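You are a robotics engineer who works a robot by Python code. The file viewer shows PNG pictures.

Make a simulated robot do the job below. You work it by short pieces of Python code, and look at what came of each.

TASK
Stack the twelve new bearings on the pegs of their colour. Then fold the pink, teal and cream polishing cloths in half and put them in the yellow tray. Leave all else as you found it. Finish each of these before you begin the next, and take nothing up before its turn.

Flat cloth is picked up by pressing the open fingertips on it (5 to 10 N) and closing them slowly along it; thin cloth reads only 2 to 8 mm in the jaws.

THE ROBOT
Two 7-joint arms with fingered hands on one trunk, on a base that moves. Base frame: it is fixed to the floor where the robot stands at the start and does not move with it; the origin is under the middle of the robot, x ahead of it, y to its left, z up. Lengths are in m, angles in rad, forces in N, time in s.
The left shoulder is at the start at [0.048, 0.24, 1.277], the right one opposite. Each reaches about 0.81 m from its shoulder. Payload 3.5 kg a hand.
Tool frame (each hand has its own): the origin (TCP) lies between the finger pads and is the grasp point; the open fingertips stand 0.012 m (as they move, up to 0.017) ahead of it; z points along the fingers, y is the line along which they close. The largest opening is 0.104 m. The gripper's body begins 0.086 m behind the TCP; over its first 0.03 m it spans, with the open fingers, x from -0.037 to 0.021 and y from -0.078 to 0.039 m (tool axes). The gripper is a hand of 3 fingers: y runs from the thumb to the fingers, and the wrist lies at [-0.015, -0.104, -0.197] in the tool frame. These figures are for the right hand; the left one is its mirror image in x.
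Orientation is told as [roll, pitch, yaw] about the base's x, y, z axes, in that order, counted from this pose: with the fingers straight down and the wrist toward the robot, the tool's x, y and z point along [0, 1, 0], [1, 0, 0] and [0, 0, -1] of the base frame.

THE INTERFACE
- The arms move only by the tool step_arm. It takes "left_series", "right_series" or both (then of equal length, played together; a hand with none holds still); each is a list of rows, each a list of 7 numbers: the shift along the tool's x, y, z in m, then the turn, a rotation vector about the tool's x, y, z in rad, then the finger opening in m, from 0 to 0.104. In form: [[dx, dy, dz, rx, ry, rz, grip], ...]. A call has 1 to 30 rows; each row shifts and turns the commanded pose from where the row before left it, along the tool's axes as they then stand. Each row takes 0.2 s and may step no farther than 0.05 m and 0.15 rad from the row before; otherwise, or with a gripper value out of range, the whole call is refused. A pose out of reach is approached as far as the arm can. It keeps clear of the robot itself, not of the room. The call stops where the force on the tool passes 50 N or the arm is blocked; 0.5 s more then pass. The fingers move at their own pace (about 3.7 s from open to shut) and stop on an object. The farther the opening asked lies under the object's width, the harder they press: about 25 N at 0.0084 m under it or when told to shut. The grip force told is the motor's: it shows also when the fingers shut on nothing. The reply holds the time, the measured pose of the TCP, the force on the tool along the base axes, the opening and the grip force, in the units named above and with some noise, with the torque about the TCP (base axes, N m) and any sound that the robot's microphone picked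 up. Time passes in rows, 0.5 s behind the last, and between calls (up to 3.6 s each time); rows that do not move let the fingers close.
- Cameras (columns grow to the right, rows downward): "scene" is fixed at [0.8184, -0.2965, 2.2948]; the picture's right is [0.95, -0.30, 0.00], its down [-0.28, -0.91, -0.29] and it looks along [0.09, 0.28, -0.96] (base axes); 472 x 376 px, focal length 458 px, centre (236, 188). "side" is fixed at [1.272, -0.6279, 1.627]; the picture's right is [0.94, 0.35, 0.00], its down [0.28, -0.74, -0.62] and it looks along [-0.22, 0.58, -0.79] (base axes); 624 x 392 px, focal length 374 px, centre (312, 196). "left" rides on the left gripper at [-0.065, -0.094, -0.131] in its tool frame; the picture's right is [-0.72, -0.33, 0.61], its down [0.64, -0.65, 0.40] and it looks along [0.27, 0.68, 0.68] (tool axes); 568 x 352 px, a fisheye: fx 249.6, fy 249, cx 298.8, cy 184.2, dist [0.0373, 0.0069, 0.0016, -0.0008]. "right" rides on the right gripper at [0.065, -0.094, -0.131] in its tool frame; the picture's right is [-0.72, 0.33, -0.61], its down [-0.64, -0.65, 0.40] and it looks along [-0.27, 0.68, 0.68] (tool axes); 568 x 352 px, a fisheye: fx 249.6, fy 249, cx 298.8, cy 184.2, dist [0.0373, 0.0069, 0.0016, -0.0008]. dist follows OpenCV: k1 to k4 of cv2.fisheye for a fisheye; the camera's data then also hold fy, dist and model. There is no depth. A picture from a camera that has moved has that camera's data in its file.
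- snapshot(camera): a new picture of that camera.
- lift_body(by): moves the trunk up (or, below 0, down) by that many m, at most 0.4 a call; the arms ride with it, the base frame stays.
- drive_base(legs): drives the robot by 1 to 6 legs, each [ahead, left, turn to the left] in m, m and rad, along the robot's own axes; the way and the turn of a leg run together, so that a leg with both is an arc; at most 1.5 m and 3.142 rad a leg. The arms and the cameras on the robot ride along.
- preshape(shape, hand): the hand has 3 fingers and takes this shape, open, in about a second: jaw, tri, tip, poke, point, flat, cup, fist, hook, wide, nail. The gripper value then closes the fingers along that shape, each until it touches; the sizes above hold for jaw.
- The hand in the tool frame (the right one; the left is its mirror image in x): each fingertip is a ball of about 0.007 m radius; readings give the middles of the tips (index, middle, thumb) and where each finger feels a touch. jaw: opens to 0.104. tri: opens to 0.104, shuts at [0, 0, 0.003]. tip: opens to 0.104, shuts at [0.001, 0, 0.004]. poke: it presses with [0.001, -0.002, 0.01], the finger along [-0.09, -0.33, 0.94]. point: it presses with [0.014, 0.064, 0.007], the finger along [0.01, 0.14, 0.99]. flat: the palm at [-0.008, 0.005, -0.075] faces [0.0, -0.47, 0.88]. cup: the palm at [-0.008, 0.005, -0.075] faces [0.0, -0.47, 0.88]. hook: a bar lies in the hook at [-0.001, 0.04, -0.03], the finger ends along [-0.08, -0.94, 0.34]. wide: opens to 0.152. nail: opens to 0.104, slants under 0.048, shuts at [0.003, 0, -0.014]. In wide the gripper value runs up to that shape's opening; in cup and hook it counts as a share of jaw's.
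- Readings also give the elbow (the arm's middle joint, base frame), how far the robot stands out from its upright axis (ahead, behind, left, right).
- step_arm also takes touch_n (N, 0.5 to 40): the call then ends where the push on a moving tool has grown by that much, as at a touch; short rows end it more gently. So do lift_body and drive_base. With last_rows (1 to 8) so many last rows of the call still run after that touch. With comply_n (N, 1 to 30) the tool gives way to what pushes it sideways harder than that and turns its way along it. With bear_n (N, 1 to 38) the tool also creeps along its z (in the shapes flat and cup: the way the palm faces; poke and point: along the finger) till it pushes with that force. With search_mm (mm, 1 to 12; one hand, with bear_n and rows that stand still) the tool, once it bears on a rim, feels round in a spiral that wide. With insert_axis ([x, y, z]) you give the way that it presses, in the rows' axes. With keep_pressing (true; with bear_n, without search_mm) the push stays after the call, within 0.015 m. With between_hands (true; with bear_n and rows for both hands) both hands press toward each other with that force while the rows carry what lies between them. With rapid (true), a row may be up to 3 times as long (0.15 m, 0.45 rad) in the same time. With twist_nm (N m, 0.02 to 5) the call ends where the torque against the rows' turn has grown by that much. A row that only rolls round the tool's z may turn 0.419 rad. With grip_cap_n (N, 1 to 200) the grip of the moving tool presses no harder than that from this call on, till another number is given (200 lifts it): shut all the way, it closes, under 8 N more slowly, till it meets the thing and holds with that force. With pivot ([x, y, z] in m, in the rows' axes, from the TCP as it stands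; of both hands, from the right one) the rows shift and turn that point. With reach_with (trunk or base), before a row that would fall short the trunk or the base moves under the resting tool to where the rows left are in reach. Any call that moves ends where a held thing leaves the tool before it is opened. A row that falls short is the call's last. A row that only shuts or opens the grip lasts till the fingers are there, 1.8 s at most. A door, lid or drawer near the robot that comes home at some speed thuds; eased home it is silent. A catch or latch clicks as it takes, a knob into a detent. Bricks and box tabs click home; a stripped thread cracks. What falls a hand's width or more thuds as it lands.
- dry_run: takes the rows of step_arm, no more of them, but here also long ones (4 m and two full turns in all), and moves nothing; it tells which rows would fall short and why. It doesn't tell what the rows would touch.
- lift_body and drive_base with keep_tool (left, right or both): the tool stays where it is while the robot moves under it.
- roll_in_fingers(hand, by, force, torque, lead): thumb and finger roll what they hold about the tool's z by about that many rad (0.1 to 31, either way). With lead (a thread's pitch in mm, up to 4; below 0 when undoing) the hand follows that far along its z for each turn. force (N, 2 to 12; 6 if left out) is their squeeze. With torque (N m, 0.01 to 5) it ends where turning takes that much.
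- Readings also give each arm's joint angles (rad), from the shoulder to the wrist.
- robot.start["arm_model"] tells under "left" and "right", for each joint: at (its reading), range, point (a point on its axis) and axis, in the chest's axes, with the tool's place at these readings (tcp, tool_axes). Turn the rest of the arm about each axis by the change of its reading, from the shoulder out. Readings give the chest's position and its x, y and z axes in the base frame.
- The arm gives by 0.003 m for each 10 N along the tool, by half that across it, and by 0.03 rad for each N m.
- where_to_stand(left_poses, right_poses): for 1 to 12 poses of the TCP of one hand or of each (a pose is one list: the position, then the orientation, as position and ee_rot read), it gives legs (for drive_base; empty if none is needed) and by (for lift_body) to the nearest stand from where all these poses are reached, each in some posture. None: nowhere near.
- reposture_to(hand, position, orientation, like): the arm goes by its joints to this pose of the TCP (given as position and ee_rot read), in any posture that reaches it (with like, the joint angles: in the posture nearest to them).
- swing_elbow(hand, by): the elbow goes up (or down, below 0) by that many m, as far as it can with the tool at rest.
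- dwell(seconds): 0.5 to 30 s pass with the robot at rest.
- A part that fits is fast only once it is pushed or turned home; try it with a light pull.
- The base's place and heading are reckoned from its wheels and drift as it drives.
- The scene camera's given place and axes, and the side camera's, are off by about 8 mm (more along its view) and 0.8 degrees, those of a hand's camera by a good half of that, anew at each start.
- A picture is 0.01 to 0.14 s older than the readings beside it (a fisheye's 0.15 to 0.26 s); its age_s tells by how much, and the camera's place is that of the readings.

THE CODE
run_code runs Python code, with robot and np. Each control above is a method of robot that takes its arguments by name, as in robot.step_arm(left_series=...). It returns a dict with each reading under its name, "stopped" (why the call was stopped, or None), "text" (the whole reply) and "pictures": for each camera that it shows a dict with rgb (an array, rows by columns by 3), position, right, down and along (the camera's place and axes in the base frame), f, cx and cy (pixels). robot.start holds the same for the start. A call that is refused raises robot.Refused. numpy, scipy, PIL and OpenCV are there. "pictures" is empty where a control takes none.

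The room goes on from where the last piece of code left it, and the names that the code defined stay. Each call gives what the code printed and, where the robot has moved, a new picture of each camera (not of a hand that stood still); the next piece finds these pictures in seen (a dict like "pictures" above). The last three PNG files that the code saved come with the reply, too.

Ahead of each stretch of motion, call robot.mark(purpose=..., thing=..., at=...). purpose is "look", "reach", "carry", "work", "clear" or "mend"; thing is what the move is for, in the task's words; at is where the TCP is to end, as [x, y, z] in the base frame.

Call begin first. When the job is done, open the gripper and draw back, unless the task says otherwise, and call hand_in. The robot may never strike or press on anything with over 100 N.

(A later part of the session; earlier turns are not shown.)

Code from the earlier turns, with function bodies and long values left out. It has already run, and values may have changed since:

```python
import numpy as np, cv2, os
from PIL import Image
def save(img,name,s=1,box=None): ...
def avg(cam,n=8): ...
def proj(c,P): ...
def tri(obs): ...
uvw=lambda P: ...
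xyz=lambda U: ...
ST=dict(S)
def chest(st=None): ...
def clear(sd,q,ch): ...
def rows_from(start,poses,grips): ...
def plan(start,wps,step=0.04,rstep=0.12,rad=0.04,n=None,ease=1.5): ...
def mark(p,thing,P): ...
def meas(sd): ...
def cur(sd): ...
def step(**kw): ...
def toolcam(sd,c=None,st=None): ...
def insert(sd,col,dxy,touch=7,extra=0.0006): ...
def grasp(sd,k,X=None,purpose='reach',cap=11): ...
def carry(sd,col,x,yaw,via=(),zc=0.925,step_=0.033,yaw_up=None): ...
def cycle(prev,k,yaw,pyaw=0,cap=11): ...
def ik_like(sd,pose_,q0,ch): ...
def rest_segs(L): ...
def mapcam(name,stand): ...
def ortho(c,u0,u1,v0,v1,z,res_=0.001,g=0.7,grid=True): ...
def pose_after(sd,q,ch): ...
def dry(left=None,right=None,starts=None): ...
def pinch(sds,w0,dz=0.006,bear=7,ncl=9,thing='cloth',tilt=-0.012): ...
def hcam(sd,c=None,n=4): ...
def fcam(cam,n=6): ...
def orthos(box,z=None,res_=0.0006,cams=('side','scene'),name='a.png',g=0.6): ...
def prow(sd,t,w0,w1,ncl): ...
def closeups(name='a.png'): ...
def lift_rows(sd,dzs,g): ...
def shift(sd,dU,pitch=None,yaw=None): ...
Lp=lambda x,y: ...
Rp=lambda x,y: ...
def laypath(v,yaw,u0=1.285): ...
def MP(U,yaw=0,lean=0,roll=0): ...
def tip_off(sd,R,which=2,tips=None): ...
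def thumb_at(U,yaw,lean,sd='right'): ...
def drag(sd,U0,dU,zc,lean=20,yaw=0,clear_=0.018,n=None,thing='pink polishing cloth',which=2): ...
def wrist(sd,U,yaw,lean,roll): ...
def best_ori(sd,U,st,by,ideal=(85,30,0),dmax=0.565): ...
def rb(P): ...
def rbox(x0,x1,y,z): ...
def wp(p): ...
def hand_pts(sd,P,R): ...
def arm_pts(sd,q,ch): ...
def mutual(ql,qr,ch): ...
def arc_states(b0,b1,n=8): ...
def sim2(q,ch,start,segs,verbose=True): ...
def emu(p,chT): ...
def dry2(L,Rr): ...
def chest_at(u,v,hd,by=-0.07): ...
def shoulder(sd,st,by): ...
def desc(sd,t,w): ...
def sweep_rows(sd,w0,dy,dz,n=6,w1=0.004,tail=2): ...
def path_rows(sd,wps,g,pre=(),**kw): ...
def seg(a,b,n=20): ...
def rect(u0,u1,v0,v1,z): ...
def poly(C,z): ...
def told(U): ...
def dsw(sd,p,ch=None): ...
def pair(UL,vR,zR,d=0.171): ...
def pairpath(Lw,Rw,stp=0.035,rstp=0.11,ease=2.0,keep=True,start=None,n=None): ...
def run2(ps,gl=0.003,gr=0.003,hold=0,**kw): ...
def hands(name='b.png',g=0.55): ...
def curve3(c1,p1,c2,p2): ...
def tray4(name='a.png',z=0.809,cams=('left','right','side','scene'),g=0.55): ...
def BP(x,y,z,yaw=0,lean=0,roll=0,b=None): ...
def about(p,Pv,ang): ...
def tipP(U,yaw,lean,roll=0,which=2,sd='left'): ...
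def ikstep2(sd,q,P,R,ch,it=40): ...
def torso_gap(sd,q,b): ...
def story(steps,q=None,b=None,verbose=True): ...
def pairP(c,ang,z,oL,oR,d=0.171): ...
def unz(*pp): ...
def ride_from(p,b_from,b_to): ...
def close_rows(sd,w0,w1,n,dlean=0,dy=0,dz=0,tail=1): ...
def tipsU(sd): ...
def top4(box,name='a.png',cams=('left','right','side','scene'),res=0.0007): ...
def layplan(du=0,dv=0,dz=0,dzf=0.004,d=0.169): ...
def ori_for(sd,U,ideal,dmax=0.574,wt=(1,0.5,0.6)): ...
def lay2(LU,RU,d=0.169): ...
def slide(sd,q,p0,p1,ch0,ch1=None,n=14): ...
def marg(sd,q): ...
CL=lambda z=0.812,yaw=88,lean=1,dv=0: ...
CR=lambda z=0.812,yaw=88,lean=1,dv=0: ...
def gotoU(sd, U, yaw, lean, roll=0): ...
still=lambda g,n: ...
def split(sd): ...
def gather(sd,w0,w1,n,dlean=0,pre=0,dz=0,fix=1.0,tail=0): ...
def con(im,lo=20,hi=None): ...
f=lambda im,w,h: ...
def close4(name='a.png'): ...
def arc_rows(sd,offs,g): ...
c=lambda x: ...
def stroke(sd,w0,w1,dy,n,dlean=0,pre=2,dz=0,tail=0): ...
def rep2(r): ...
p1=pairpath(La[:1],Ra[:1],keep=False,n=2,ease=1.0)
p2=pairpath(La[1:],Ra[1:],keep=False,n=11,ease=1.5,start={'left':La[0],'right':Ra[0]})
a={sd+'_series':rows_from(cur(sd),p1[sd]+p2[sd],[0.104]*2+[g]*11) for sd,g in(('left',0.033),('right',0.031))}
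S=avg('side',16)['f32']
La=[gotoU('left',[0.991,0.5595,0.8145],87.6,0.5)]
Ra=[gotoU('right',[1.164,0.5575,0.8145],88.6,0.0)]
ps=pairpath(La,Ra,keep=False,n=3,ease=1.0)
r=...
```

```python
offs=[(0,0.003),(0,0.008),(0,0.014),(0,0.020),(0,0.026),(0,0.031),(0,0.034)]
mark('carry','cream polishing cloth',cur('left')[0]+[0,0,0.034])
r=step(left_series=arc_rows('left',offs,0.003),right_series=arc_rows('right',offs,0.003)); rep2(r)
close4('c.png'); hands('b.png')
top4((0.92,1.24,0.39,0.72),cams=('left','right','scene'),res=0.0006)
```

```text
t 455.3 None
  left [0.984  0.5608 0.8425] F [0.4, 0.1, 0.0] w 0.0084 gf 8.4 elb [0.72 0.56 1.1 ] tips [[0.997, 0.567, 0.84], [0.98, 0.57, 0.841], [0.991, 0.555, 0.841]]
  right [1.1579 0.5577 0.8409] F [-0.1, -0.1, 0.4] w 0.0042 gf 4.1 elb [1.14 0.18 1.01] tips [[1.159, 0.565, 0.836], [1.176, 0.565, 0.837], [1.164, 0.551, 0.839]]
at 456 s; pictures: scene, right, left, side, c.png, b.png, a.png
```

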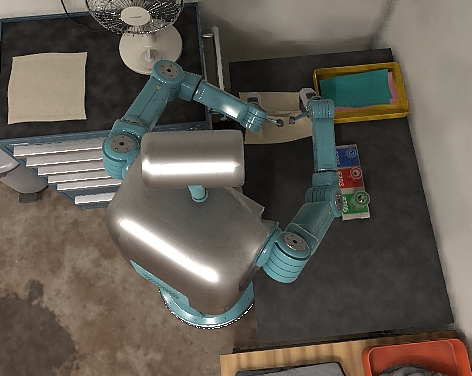

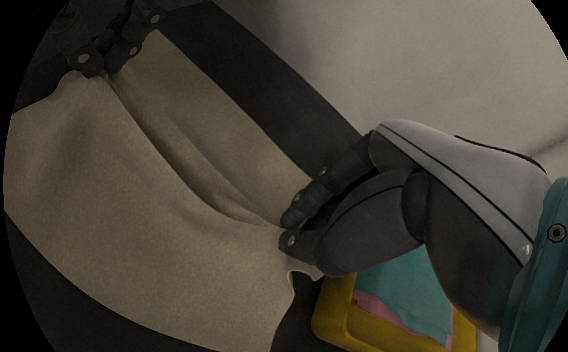

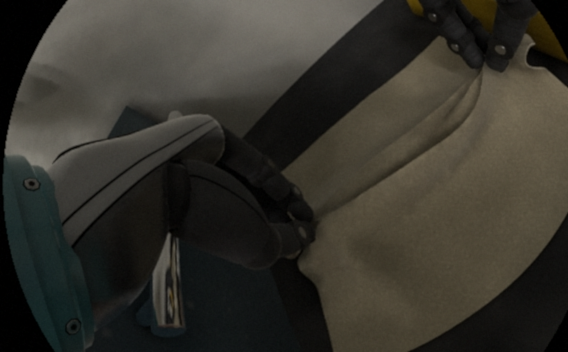

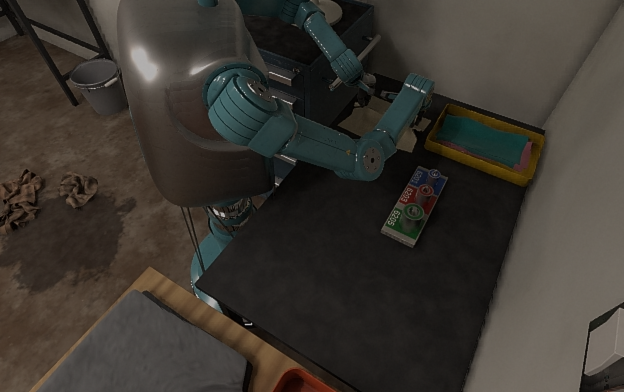

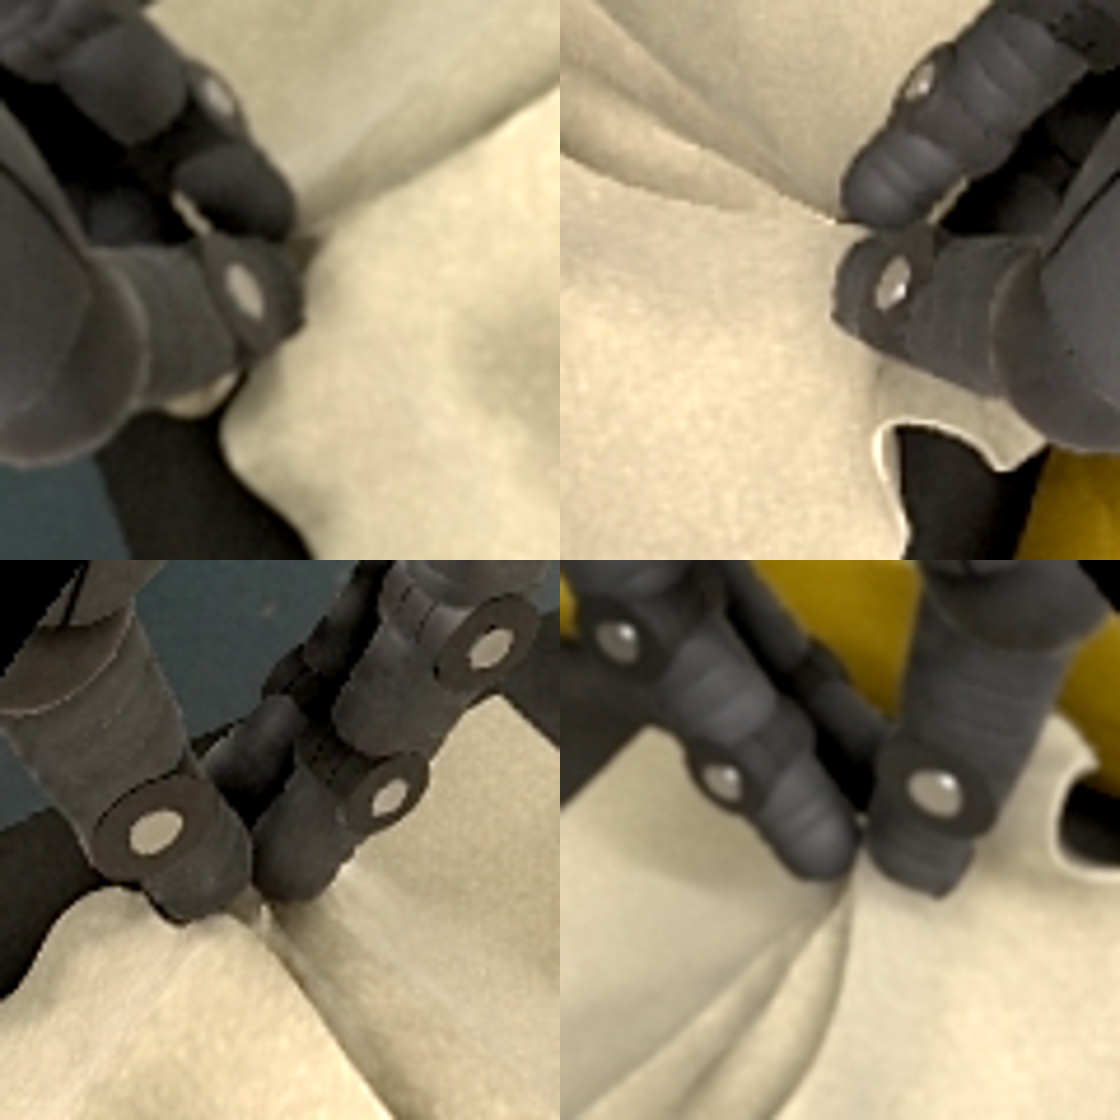

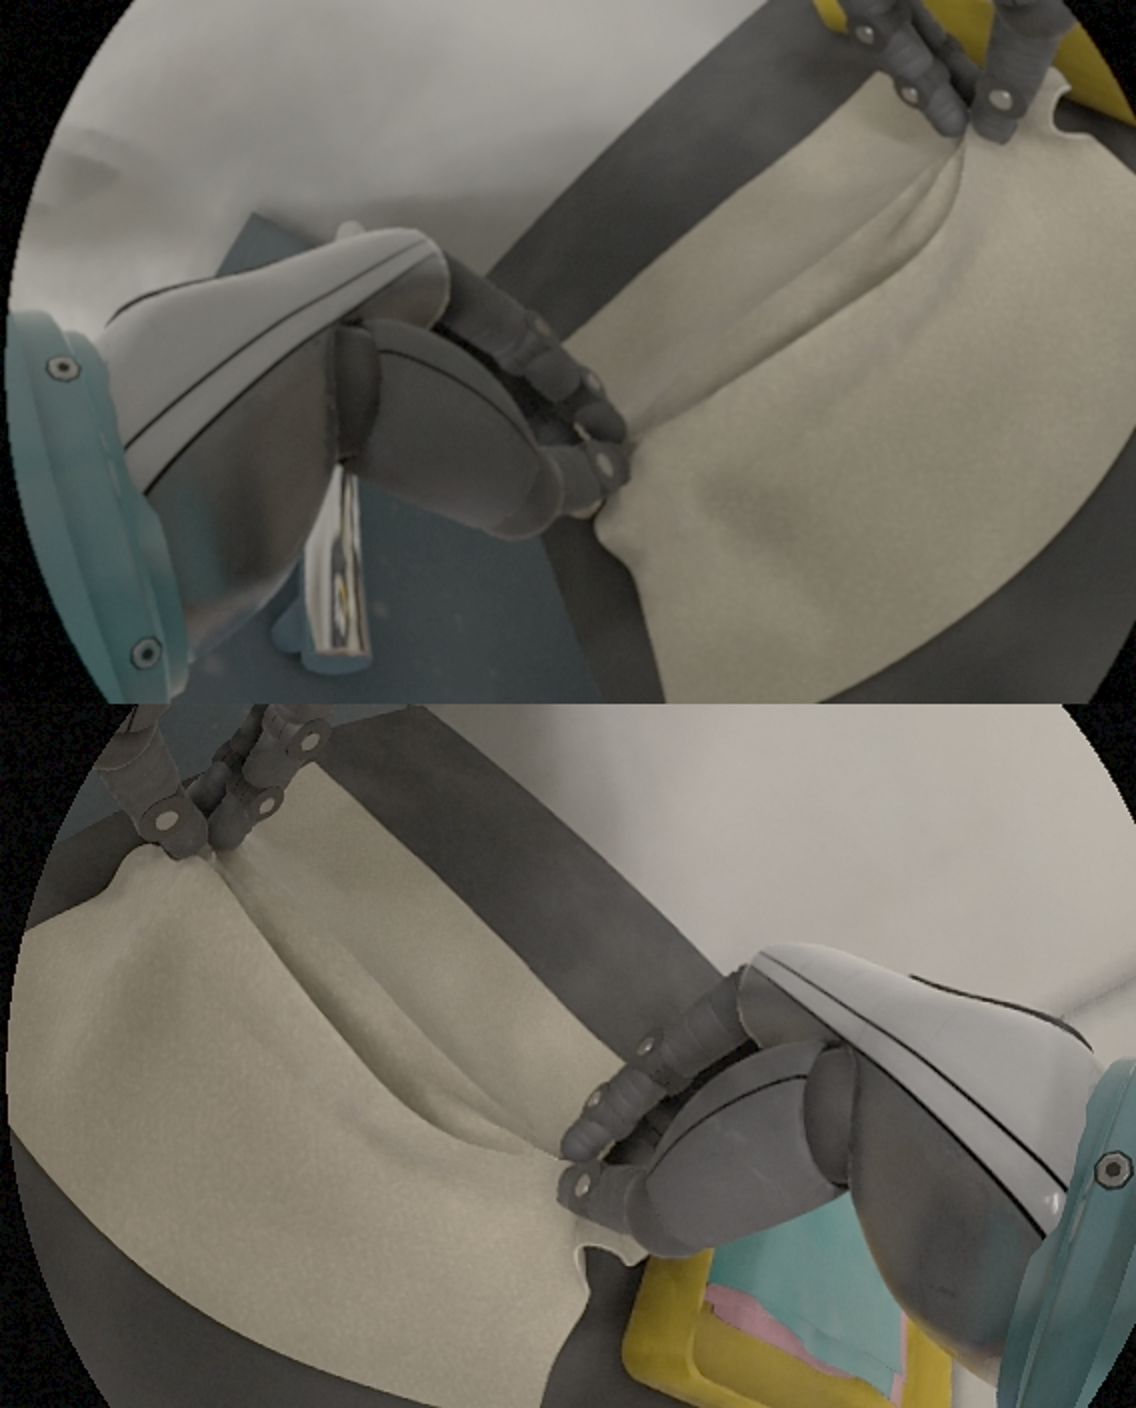

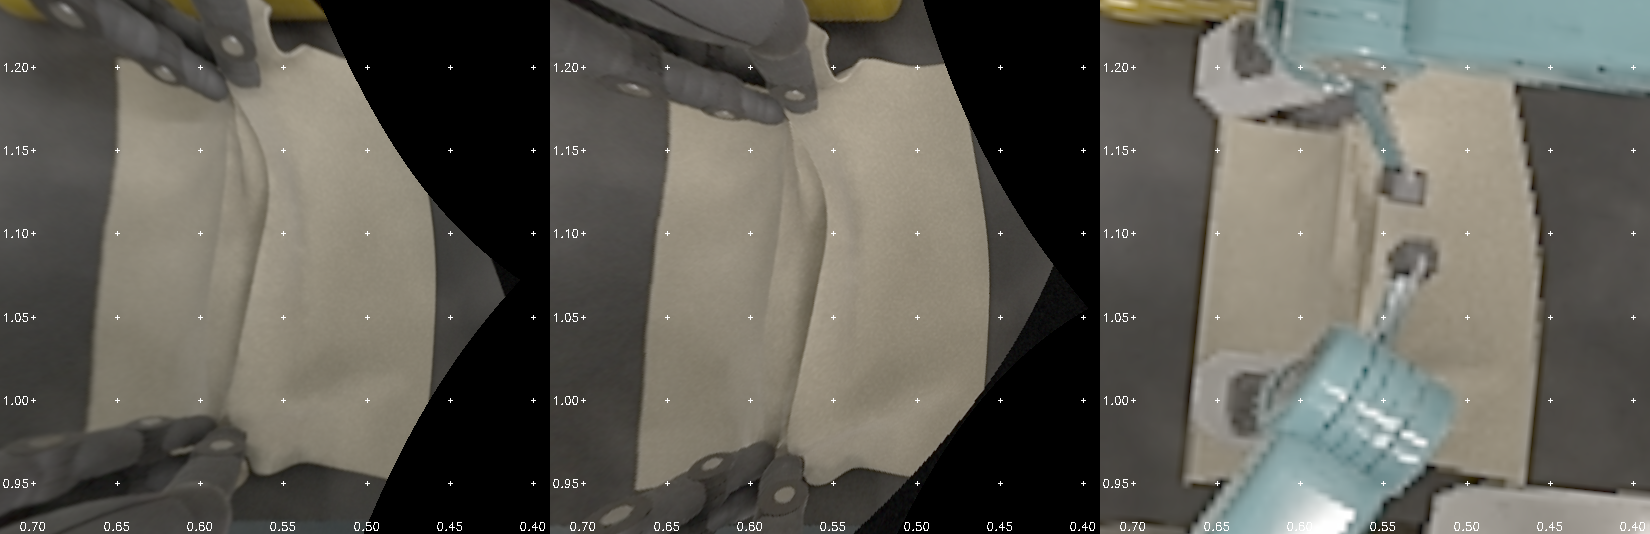

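```python
dd=float(np.linalg.norm(meas('left')[0]-meas('right')[0])); print(dd)
U1=[1.0,0.552,0.89]; U2=[1.035,0.535,0.94]
L_=[MP(U1,86,1.5,0),MP(U2,82,3,-2)]; R_=[MP(pair(U1,0.548,0.889,dd),88,1.5,0),MP(pair(U2,0.528,0.94,dd),87,3,-1)]
q,w=story([('go',(L_,R_))])
ps=pairpath(L_,R_,stp=0.014,ease=2.5); ps={sd:[cur(sd)]*2+ps[sd] for sd in ps}
print(len(ps['left']),dry2(ps['left'],ps['right'])[:3])
mark('carry','cream polishing cloth',L_[-1][0])
a={sd+'_series':rows_from(cur(sd),ps[sd],[g]*len(ps[sd])) for sd,g in(('left',0.003),('right',0.0))}
r=step(**a); rep2(r); print(clear('left',np.array(ST['left_joint angles']),chest()))
close4('c.png'); hands('b.png')
S=avg('side',16)['f32']; save(con(S[60:180,320:470],5),'a.png',s=7)
```

```text
0.17388691727671762
go cab/fan/wall/mutual/torso [0.051 0.066 0.282 0.002 0.105] err 0.0001 
   L [1.03 0.54 0.94] elb [0.75 0.56 1.15] [ 1.52  0.26 -1.62  1.76  0.74 -1.79  1.99] 
   R [1.2  0.53 0.94] elb [1.18 0.15 1.03] [ 1.    0.26 -0.64  1.43  0.68 -1.31  0.01]
13 ['every row is in reach']
t 459.4 None
  left [1.0285 0.535  0.9394] F [0.2, -0.1, 0.1] w 0.0061 gf 7.7 elb [0.75 0.56 1.15] tips [[1.043, 0.54, 0.937], [1.026, 0.544, 0.937], [1.035, 0.529, 0.938]]
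  right [1.2016 0.529  0.9398] F [0.4, -0.2, 0.4] w 0.0023 gf 8.4 elb [1.18 0.15 1.03] tips [[1.203, 0.536, 0.936], [1.22, 0.534, 0.937], [1.207, 0.522, 0.937]]
{'cab': 0.104, 'fan': 0.075, 'wall': 0.315, 'tab': 0.176}
at 462 s; pictures: scene, right, left, side, c.png, b.png, a.png
```

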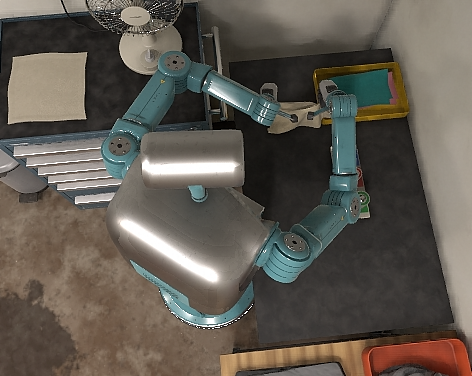

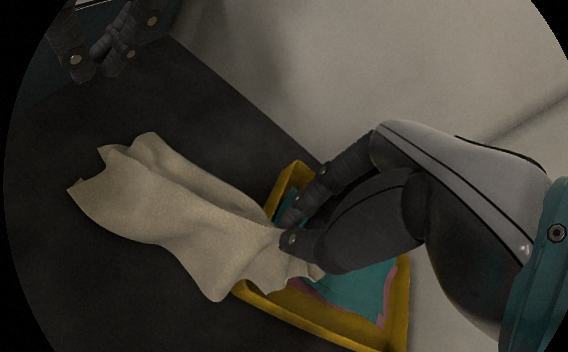

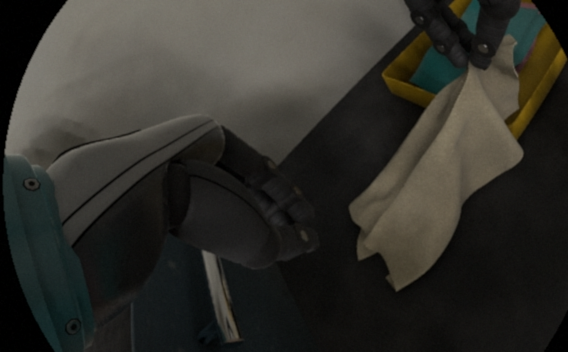

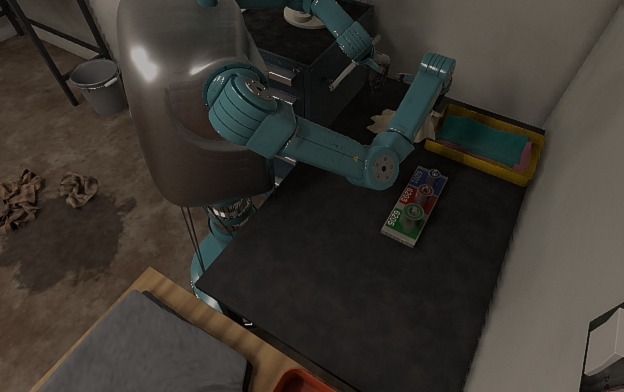

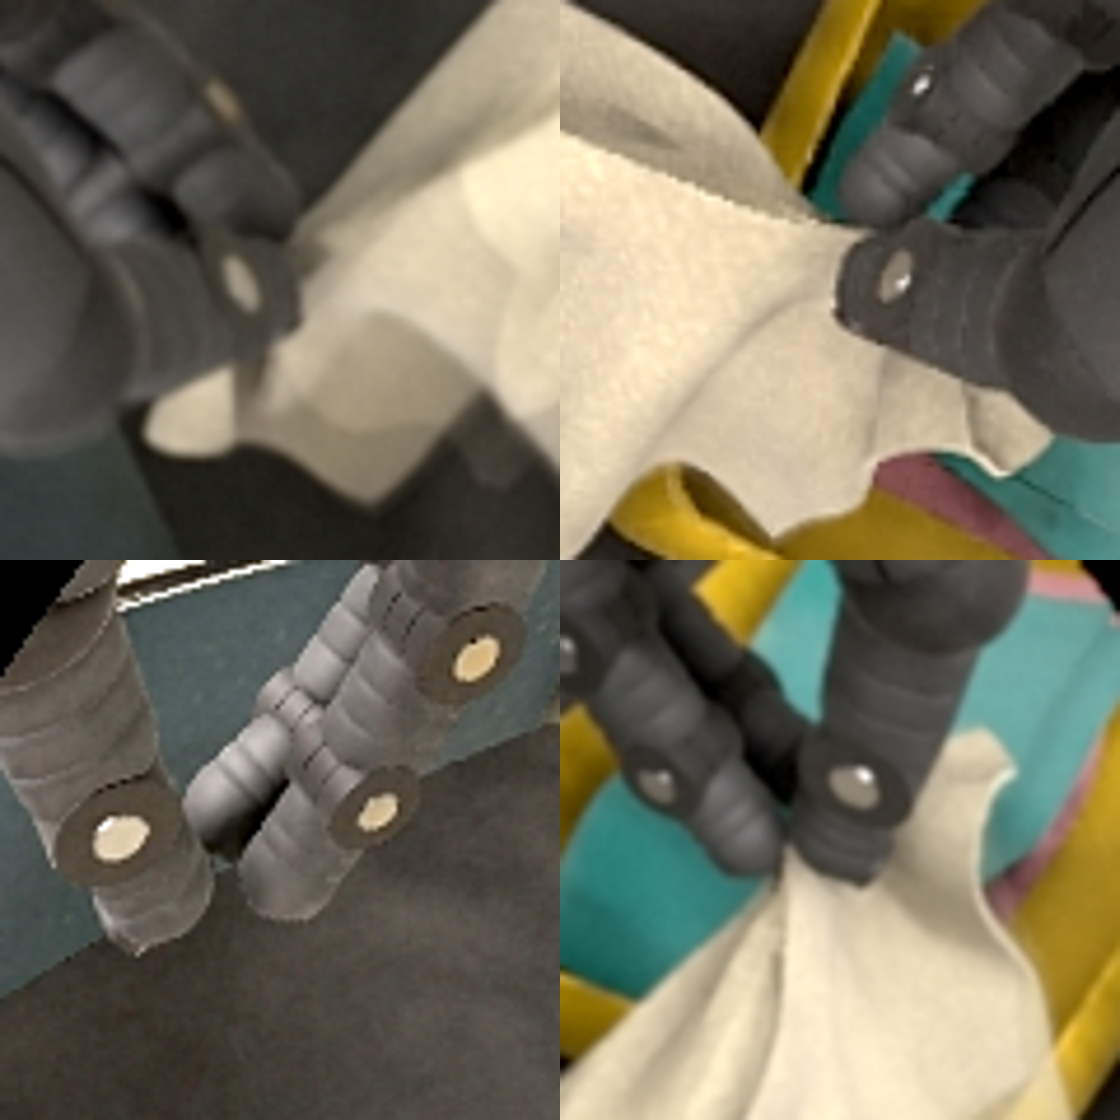

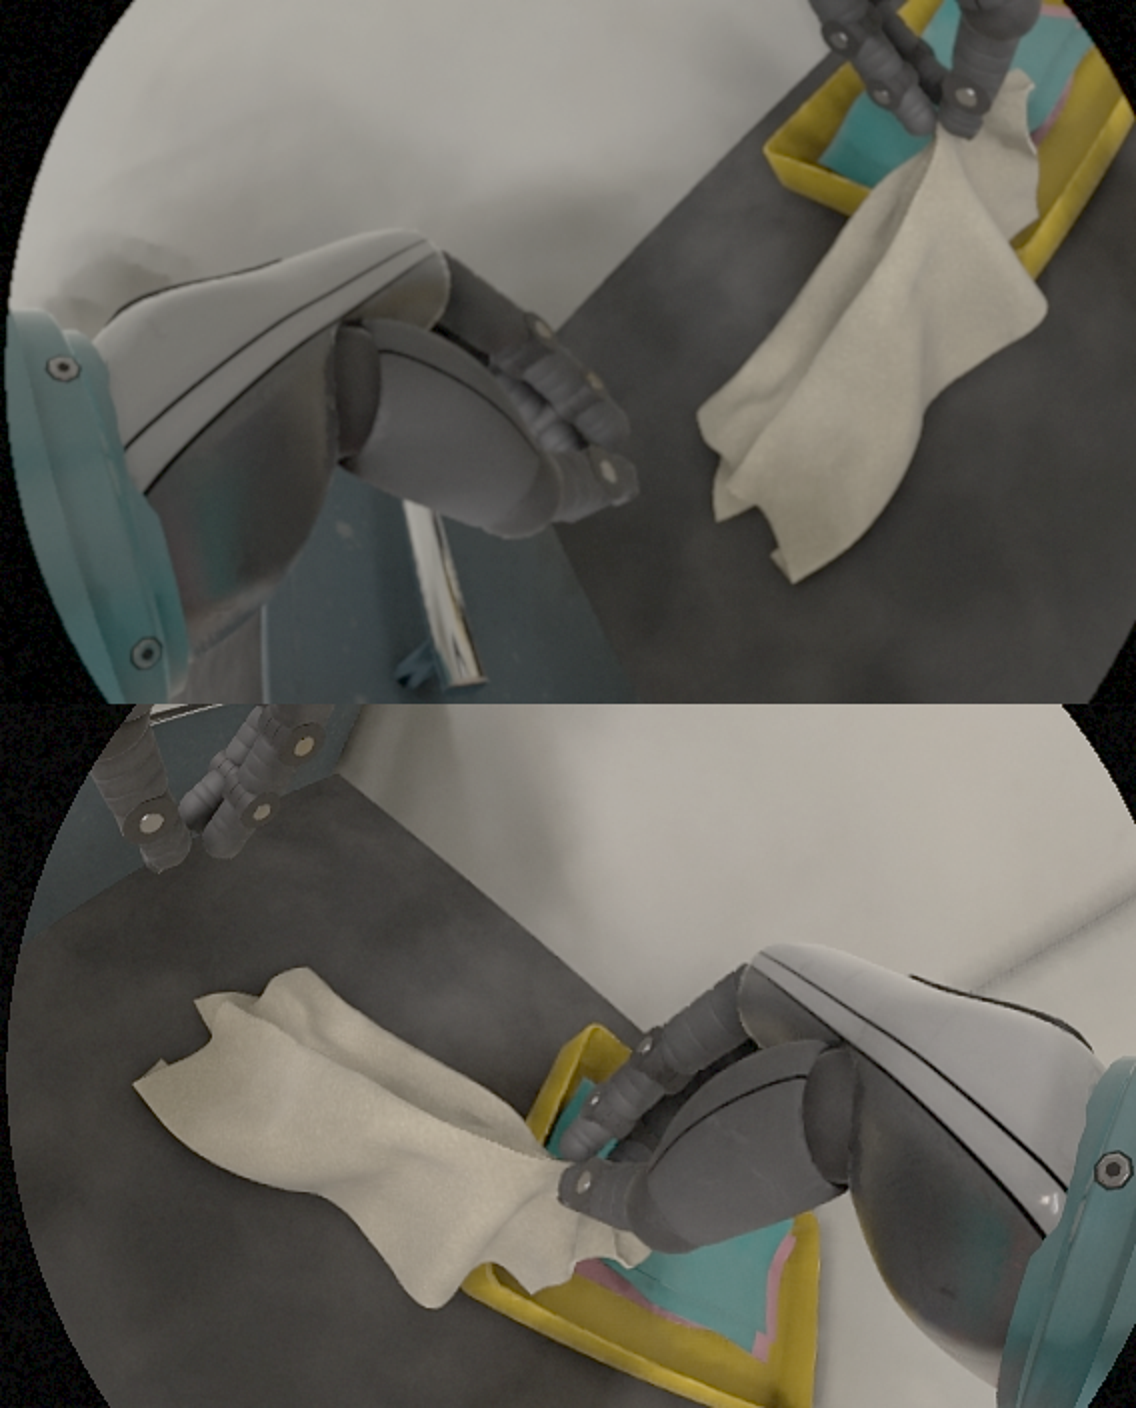

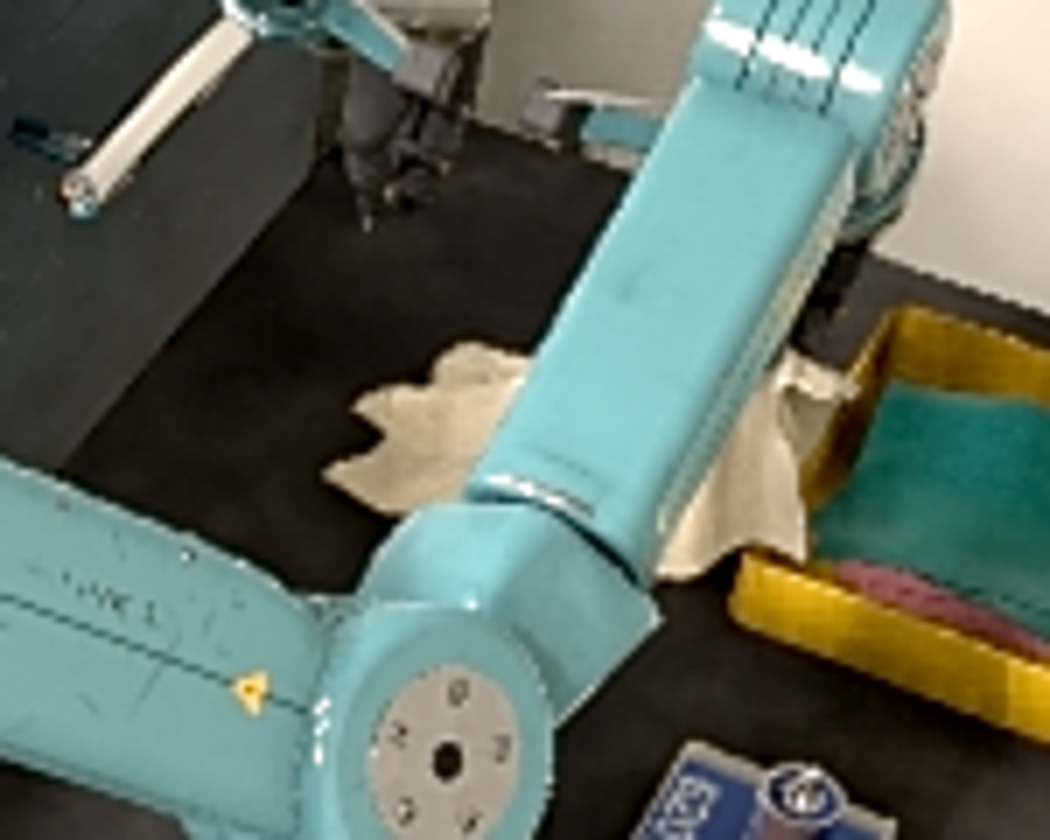

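```python
cl=hcam('left',n=10); cr=hcam('right',n=10); cs=fcam('side',10); cc=fcam('scene',12)
Image.fromarray(np.concatenate([f(con(cl['f32'][20:310,330:560],5),920,1160),f(con(cr['f32'][100:320,50:340],5),920,698)],0) if False else f(con(cl['f32'][20:310,330:560],5),920,1160)).save('a.png')
Image.fromarray(f(con(cr['f32'][100:320,50:340],5),1160,880)).save('b.png')
Image.fromarray(np.concatenate([ortho(c_,0.98,1.30,0.40,0.68,0.806,0.0006,0.5) for c_ in(cl,cr,cc)],1)).save('c.png')
```

```text
at 462 s; pictures: a.png, b.png, c.png
```

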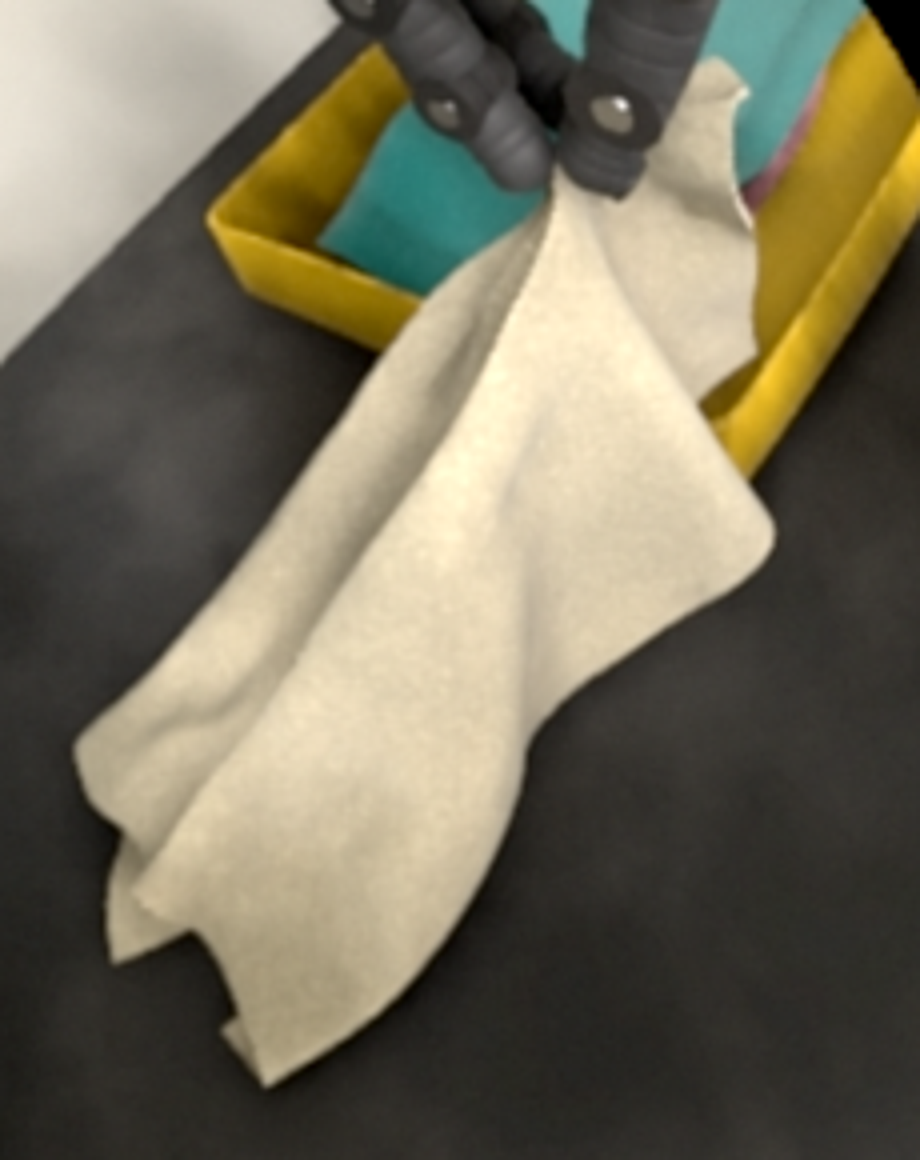

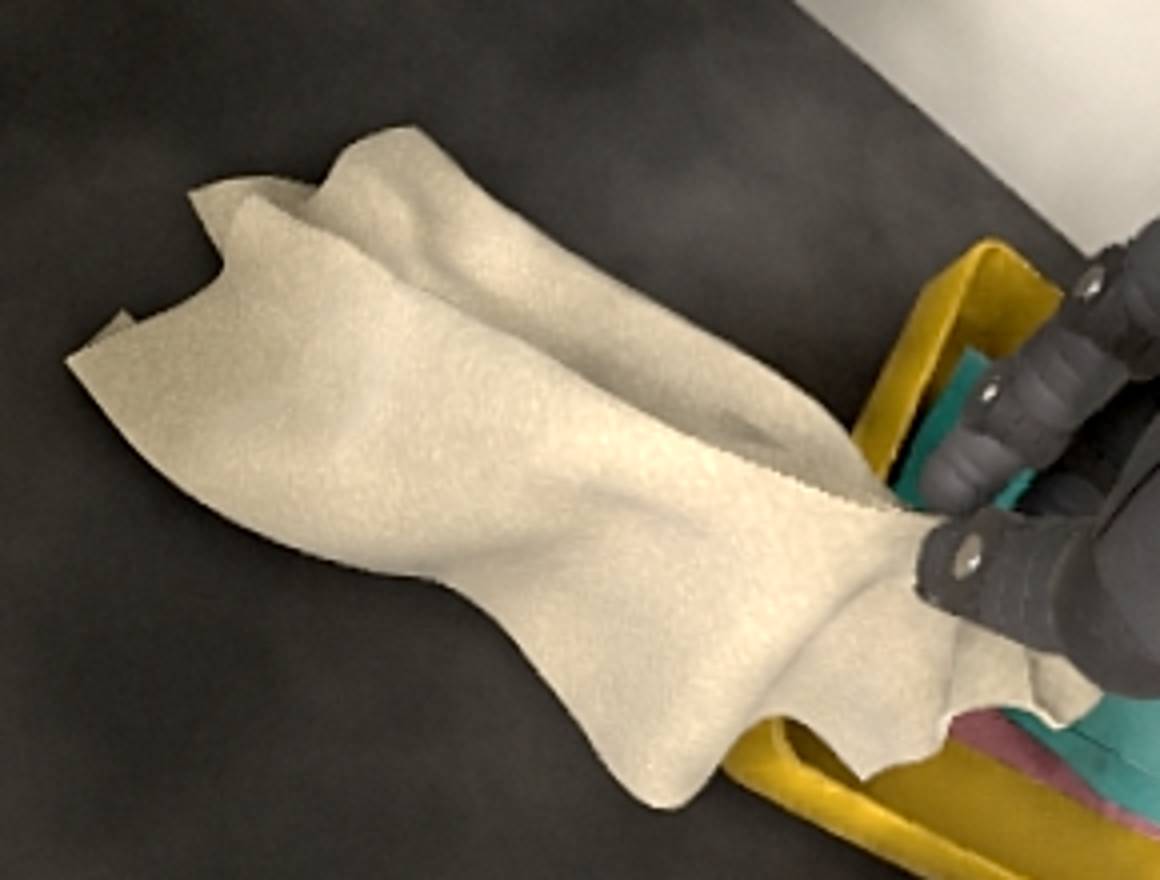

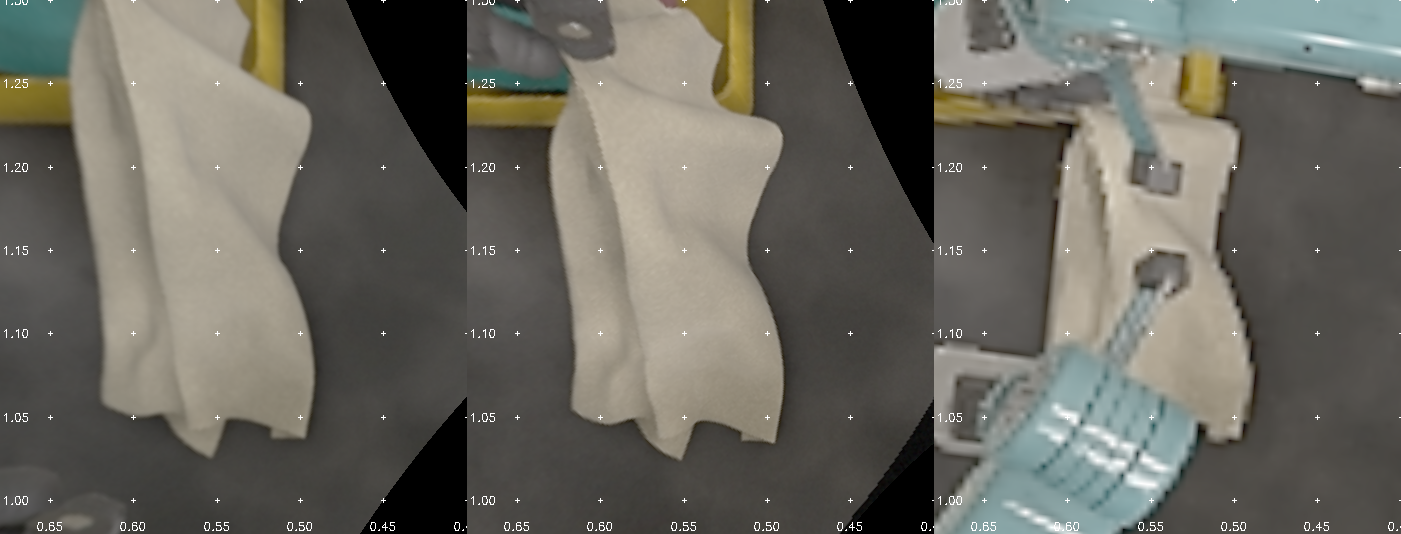

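```python
Lp=lambda x,y:(330+x/4-0.375,20+y/4-0.375); Rp=lambda x,y:(50+x/4-0.375,100+y/4-0.375)
pts={'far corner':(Lp(113,964),Rp(189,193)),'far ridge end':(Lp(75,748),Rp(412,126)),'valley':(Lp(126,838),Rp(319,187)),'near crest end':(Lp(137,895),Rp(248,196)),'near slope notch':(Lp(190,931),Rp(223,266)),
 'near fold end':(Lp(268,1086),Rp(66,362)),'near corner':(Lp(222,1030),Rp(124,311)),'near edge bulge':(Lp(774,535),Rp(668,808)),'near right corner':(Lp(755,356),Rp(864,780)),'fan tip':(Lp(745,90),Rp(1062,727))}
for k,(a_,b_) in pts.items():
    P,e=tri([(cl,a_),(cr,b_)]); print(k,uvw(P).round(3),np.round(e,4))
# dense stereo: sweep heights, pick best NCC
def heightmap(cams,box,zs,res=0.002,win=7):
    u0,u1,v0,v1=box; uu,vv=np.meshgrid(np.arange(u1,u0,-res),np.arange(v1,v0,-res),indexing='ij'); sc=[]
    from scipy.ndimage import uniform_filter as uf, gaussian_filter as gf_
    G=[]
    for c_ in cams:
        g=c_['f32'].mean(2); g=np.log(g+3); G.append(gf_(g,0.7)-gf_(g,5))
    for z_ in zs:
        X=xyz(np.stack([uu,vv,0*uu+z_],-1)); I=[]
        for c_,g in zip(cams,G):
            uv=proj(c_,X).astype(np.float32); I.append(cv2.remap(g.astype(np.float32),uv[...,0],uv[...,1],cv2.INTER_LINEAR))
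        a,b=I; ma,mb=uf(a,win),uf(b,win); sc.append((uf(a*b,win)-ma*mb)/np.sqrt((uf(a*a,win)-ma*ma+1e-6)*(uf(b*b,win)-mb*mb+1e-6)))
    return np.array(sc),uu,vv
cl=hcam('left',n=24); cr=hcam('right',n=24)
zs=np.arange(0.80,0.93,0.002); sc,uu,vv=heightmap([cl,cr],(1.01,1.21,0.46,0.63),zs)
ims=[]
for u_ in(1.06,1.075,1.09,1.11):
    i=int(round((1.21-u_)/0.002)); s_=sc[:,i-2:i+3].mean(1)[::-1]
    im=cv2.resize(cv2.applyColorMap((np.clip(s_,0,1)**2*255).astype(np.uint8),cv2.COLORMAP_INFERNO)[...,::-1],None,fx=5,fy=5,interpolation=cv2.INTER_NEAREST).copy()
    for v_ in np.arange(0.48,0.63,0.02): cv2.putText(im,'%.2f'%v_,(int((0.63-v_)/0.002*5)-12,im.shape[0]-3),0,0.38,(255,255,255),1)
    for z_ in np.arange(0.82,0.92,0.02): cv2.putText(im,'%.2f'%z_,(0,int((zs[-1]-z_)/0.002*5)+6),0,0.38,(255,255,255),1)
    cv2.putText(im,'u=%.3f'%u_,(200,14),0,0.5,(255,255,255),1); ims.append(im)
Image.fromarray(np.concatenate([np.concatenate(ims[:2],1),np.concatenate(ims[2:],1)],0)).save('a.png')
```

```text
far corner [1.028 0.549 0.815] [0.0008 0.0008]
far ridge end [1.06  0.604 0.825] [0.0003 0.0003]
valley [1.053 0.573 0.82 ] [0.0005 0.0005]
near crest end [1.047 0.549 0.835] [0.0004 0.0004]
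near slope notch [1.05  0.539 0.817] [0.001 0.001]
near fold end [1.041 0.492 0.823] [0.0008 0.0008]
near corner [1.04  0.513 0.817] [0.0009 0.0009]
near edge bulge [1.208 0.484 0.85 ] [0.0007 0.0007]
near right corner [1.249 0.512 0.851] [0.0007 0.0007]
fan tip [1.234 0.505 0.939] [0.0008 0.0008]
at 462 s; pictures: a.png
```

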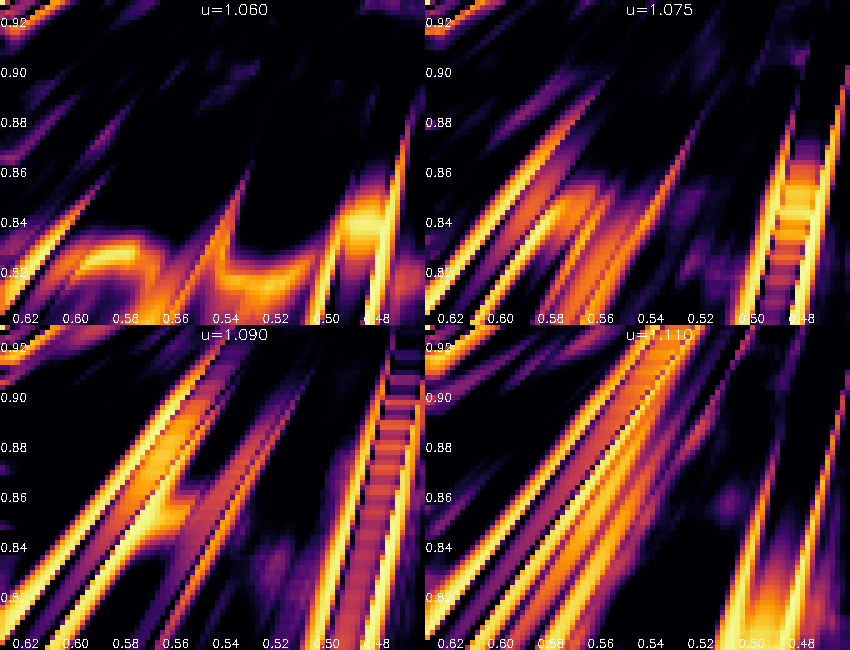

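```python
Lw=[MP([1.055,0.566,0.905],80,-2,0),MP([1.074,0.572,0.872],80,-4,0),MP([1.077,0.572,0.838],80,-5,0)]
Rc=cur('right')
q,w=story([('go',(Lw,[Rc]*3))])
ps=plan(cur('left'),Lw,0.02,0.1,0.03,12,2.0)
print(robot.dry_run(left_series=rows_from(cur('left'),ps,[0.076]*len(ps)))['text'].split('\n')[0])
mark('mend','cream polishing cloth',Lw[-1][0])
r=step(left_series=rows_from(cur('left'),ps,[0.076]*len(ps))); rep2(r)
cl=hcam('left',n=8); cr=hcam('right',n=8)
Image.fromarray(np.concatenate([f(con(cl['f32'][0:352,170:568],5),995,880),f(con(cr['f32'][20:340,20:380],5),990,880)],1)).save('a.png')
```

```text
go cab/fan/wall/mutual/torso [0.061 0.077 0.282 0.006 0.138] err 0.0001 
   L [1.07 0.57 0.84] elb [0.77 0.53 1.11] [ 1.38  0.13 -1.65  1.25  0.74 -1.43  1.74] 
   R [1.2  0.53 0.94] elb [1.18 0.15 1.03] [ 1.    0.26 -0.63  1.43  0.68 -1.31  0.01]
every row is in reach
t 464.4 None
  left [1.0705 0.5726 0.8386] F [0.0, 0.4, 0.1] w 0.0764 gf 0.2 elb [0.77 0.53 1.11] tips [[1.091, 0.615, 0.831], [1.074, 0.617, 0.83], [1.069, 0.527, 0.839]]
  right [1.2016 0.5291 0.9398] F [0.2, -0.1, 0.5] w 0.0023 gf 8.0 elb [1.18 0.16 1.03] tips [[1.203, 0.536, 0.936], [1.22, 0.534, 0.937], [1.207, 0.522, 0.937]]
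at 465 s; pictures: scene, left, side, a.png
```

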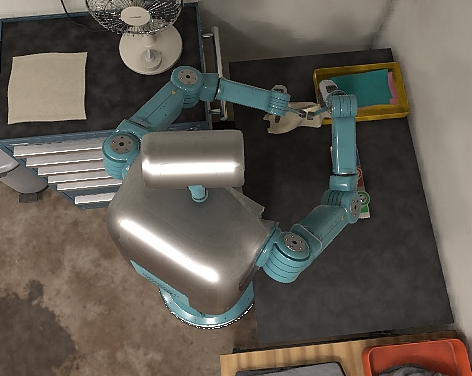

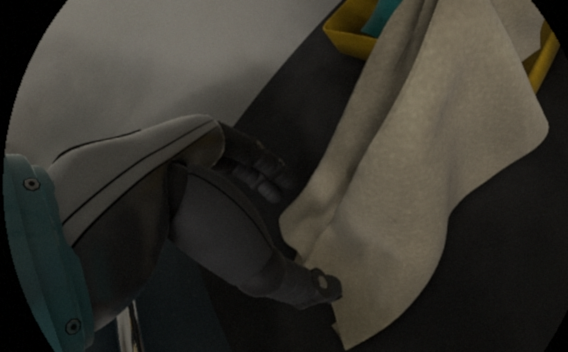

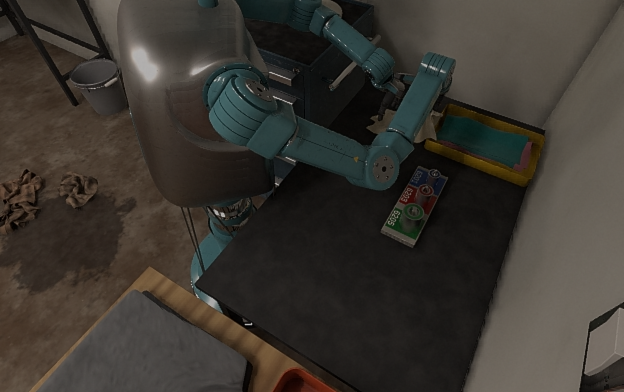

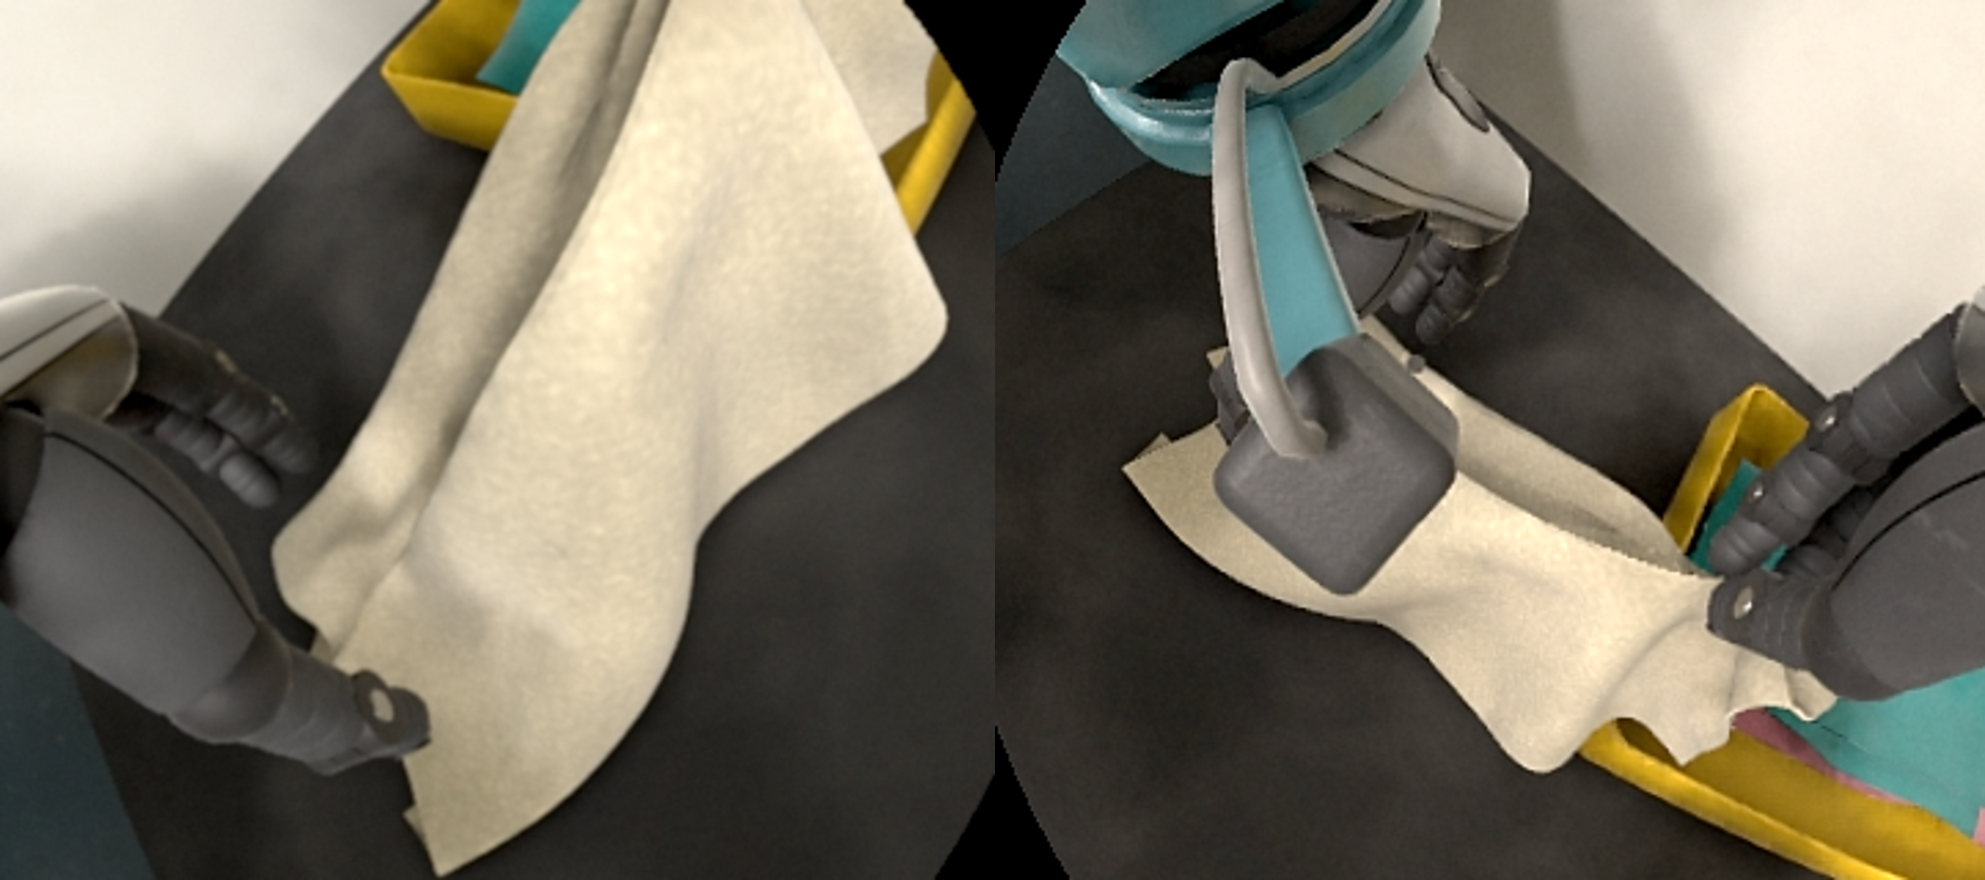

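```python
Lq=lambda x,y:(170+x/2.5-0.3,y/2.5-0.3)
def densify(P,n=40):
    P=np.array(P,float); return np.concatenate([np.linspace(P[i],P[i+1],n,endpoint=False) for i in range(len(P)-1)])
def curve3(ca,A_,cb,B_):
    Bd=densify(B_); out=[]
    for a_ in A_:
        res=[tri([(ca,a_),(cb,b_)]) for b_ in Bd]; k=int(np.argmin([e[0] for P,e in res])); out.append((uvw(res[k][0]).round(3),round(res[k][1][0],4)))
    return out
nearL=[Lq(*p) for p in[(340,655),(380,590),(412,545),(445,465),(500,360),(560,260),(620,120)]]
nearR=[Rp(*p) for p in[(248,196),(345,237),(400,282),(500,330),(640,415),(800,480),(920,514)]]
for o in curve3(cl,nearL,cr,nearR): print('near',o)
farL=[Lq(*p) for p in[(272,545),(310,497),(350,440),(395,362),(450,235),(515,100)]]
farR=[Rp(*p) for p in[(412,126),(475,185),(580,255),(700,325),(810,395),(880,485)]]
for o in curve3(cl,farL,cr,farR): print('far',o)
for k,a_,b_ in[('far ridge end',(272,545),(412,126)),('near fold end',(440,876),(66,362)),('near corner',(403,815),(124,311)),('valley',(316,625),(319,187))]:
    P,e=tri([(cl,Lq(*a_)),(cr,Rp(*b_))]); print(k,uvw(P).round(3),np.round(e,4))
```

```text
near (array([1.052, 0.571, 0.803]), np.float64(0.0001))
near (array([1.087, 0.554, 0.841]), np.float64(0.0))
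near (array([1.098, 0.562, 0.83 ]), np.float64(0.0))
near (array([1.121, 0.54 , 0.878]), np.float64(0.0001))
near (array([1.138, 0.529, 0.901]), np.float64(0.0))
near (array([1.151, 0.526, 0.909]), np.float64(0.0))
near (array([1.171, 0.528, 0.914]), np.float64(0.0))
far (array([1.066, 0.599, 0.83 ]), np.float64(0.0001))
far (array([1.089, 0.589, 0.843]), np.float64(0.0))
far (array([1.108, 0.591, 0.842]), np.float64(0.0))
far (array([1.132, 0.585, 0.855]), np.float64(0.0001))
far (array([1.156, 0.565, 0.888]), np.float64(0.0001))
far (array([1.174, 0.552, 0.909]), np.float64(0.0))
far ridge end [1.056 0.615 0.81 ] [0.0019 0.0019]
near fold end [1.029 0.499 0.791] [0.0003 0.0003]
near corner [1.026 0.523 0.782] [0. 0.]
valley [1.043 0.593 0.787] [0.0023 0.0023]
at 465 s; pictures: none, as the robot has not moved
```

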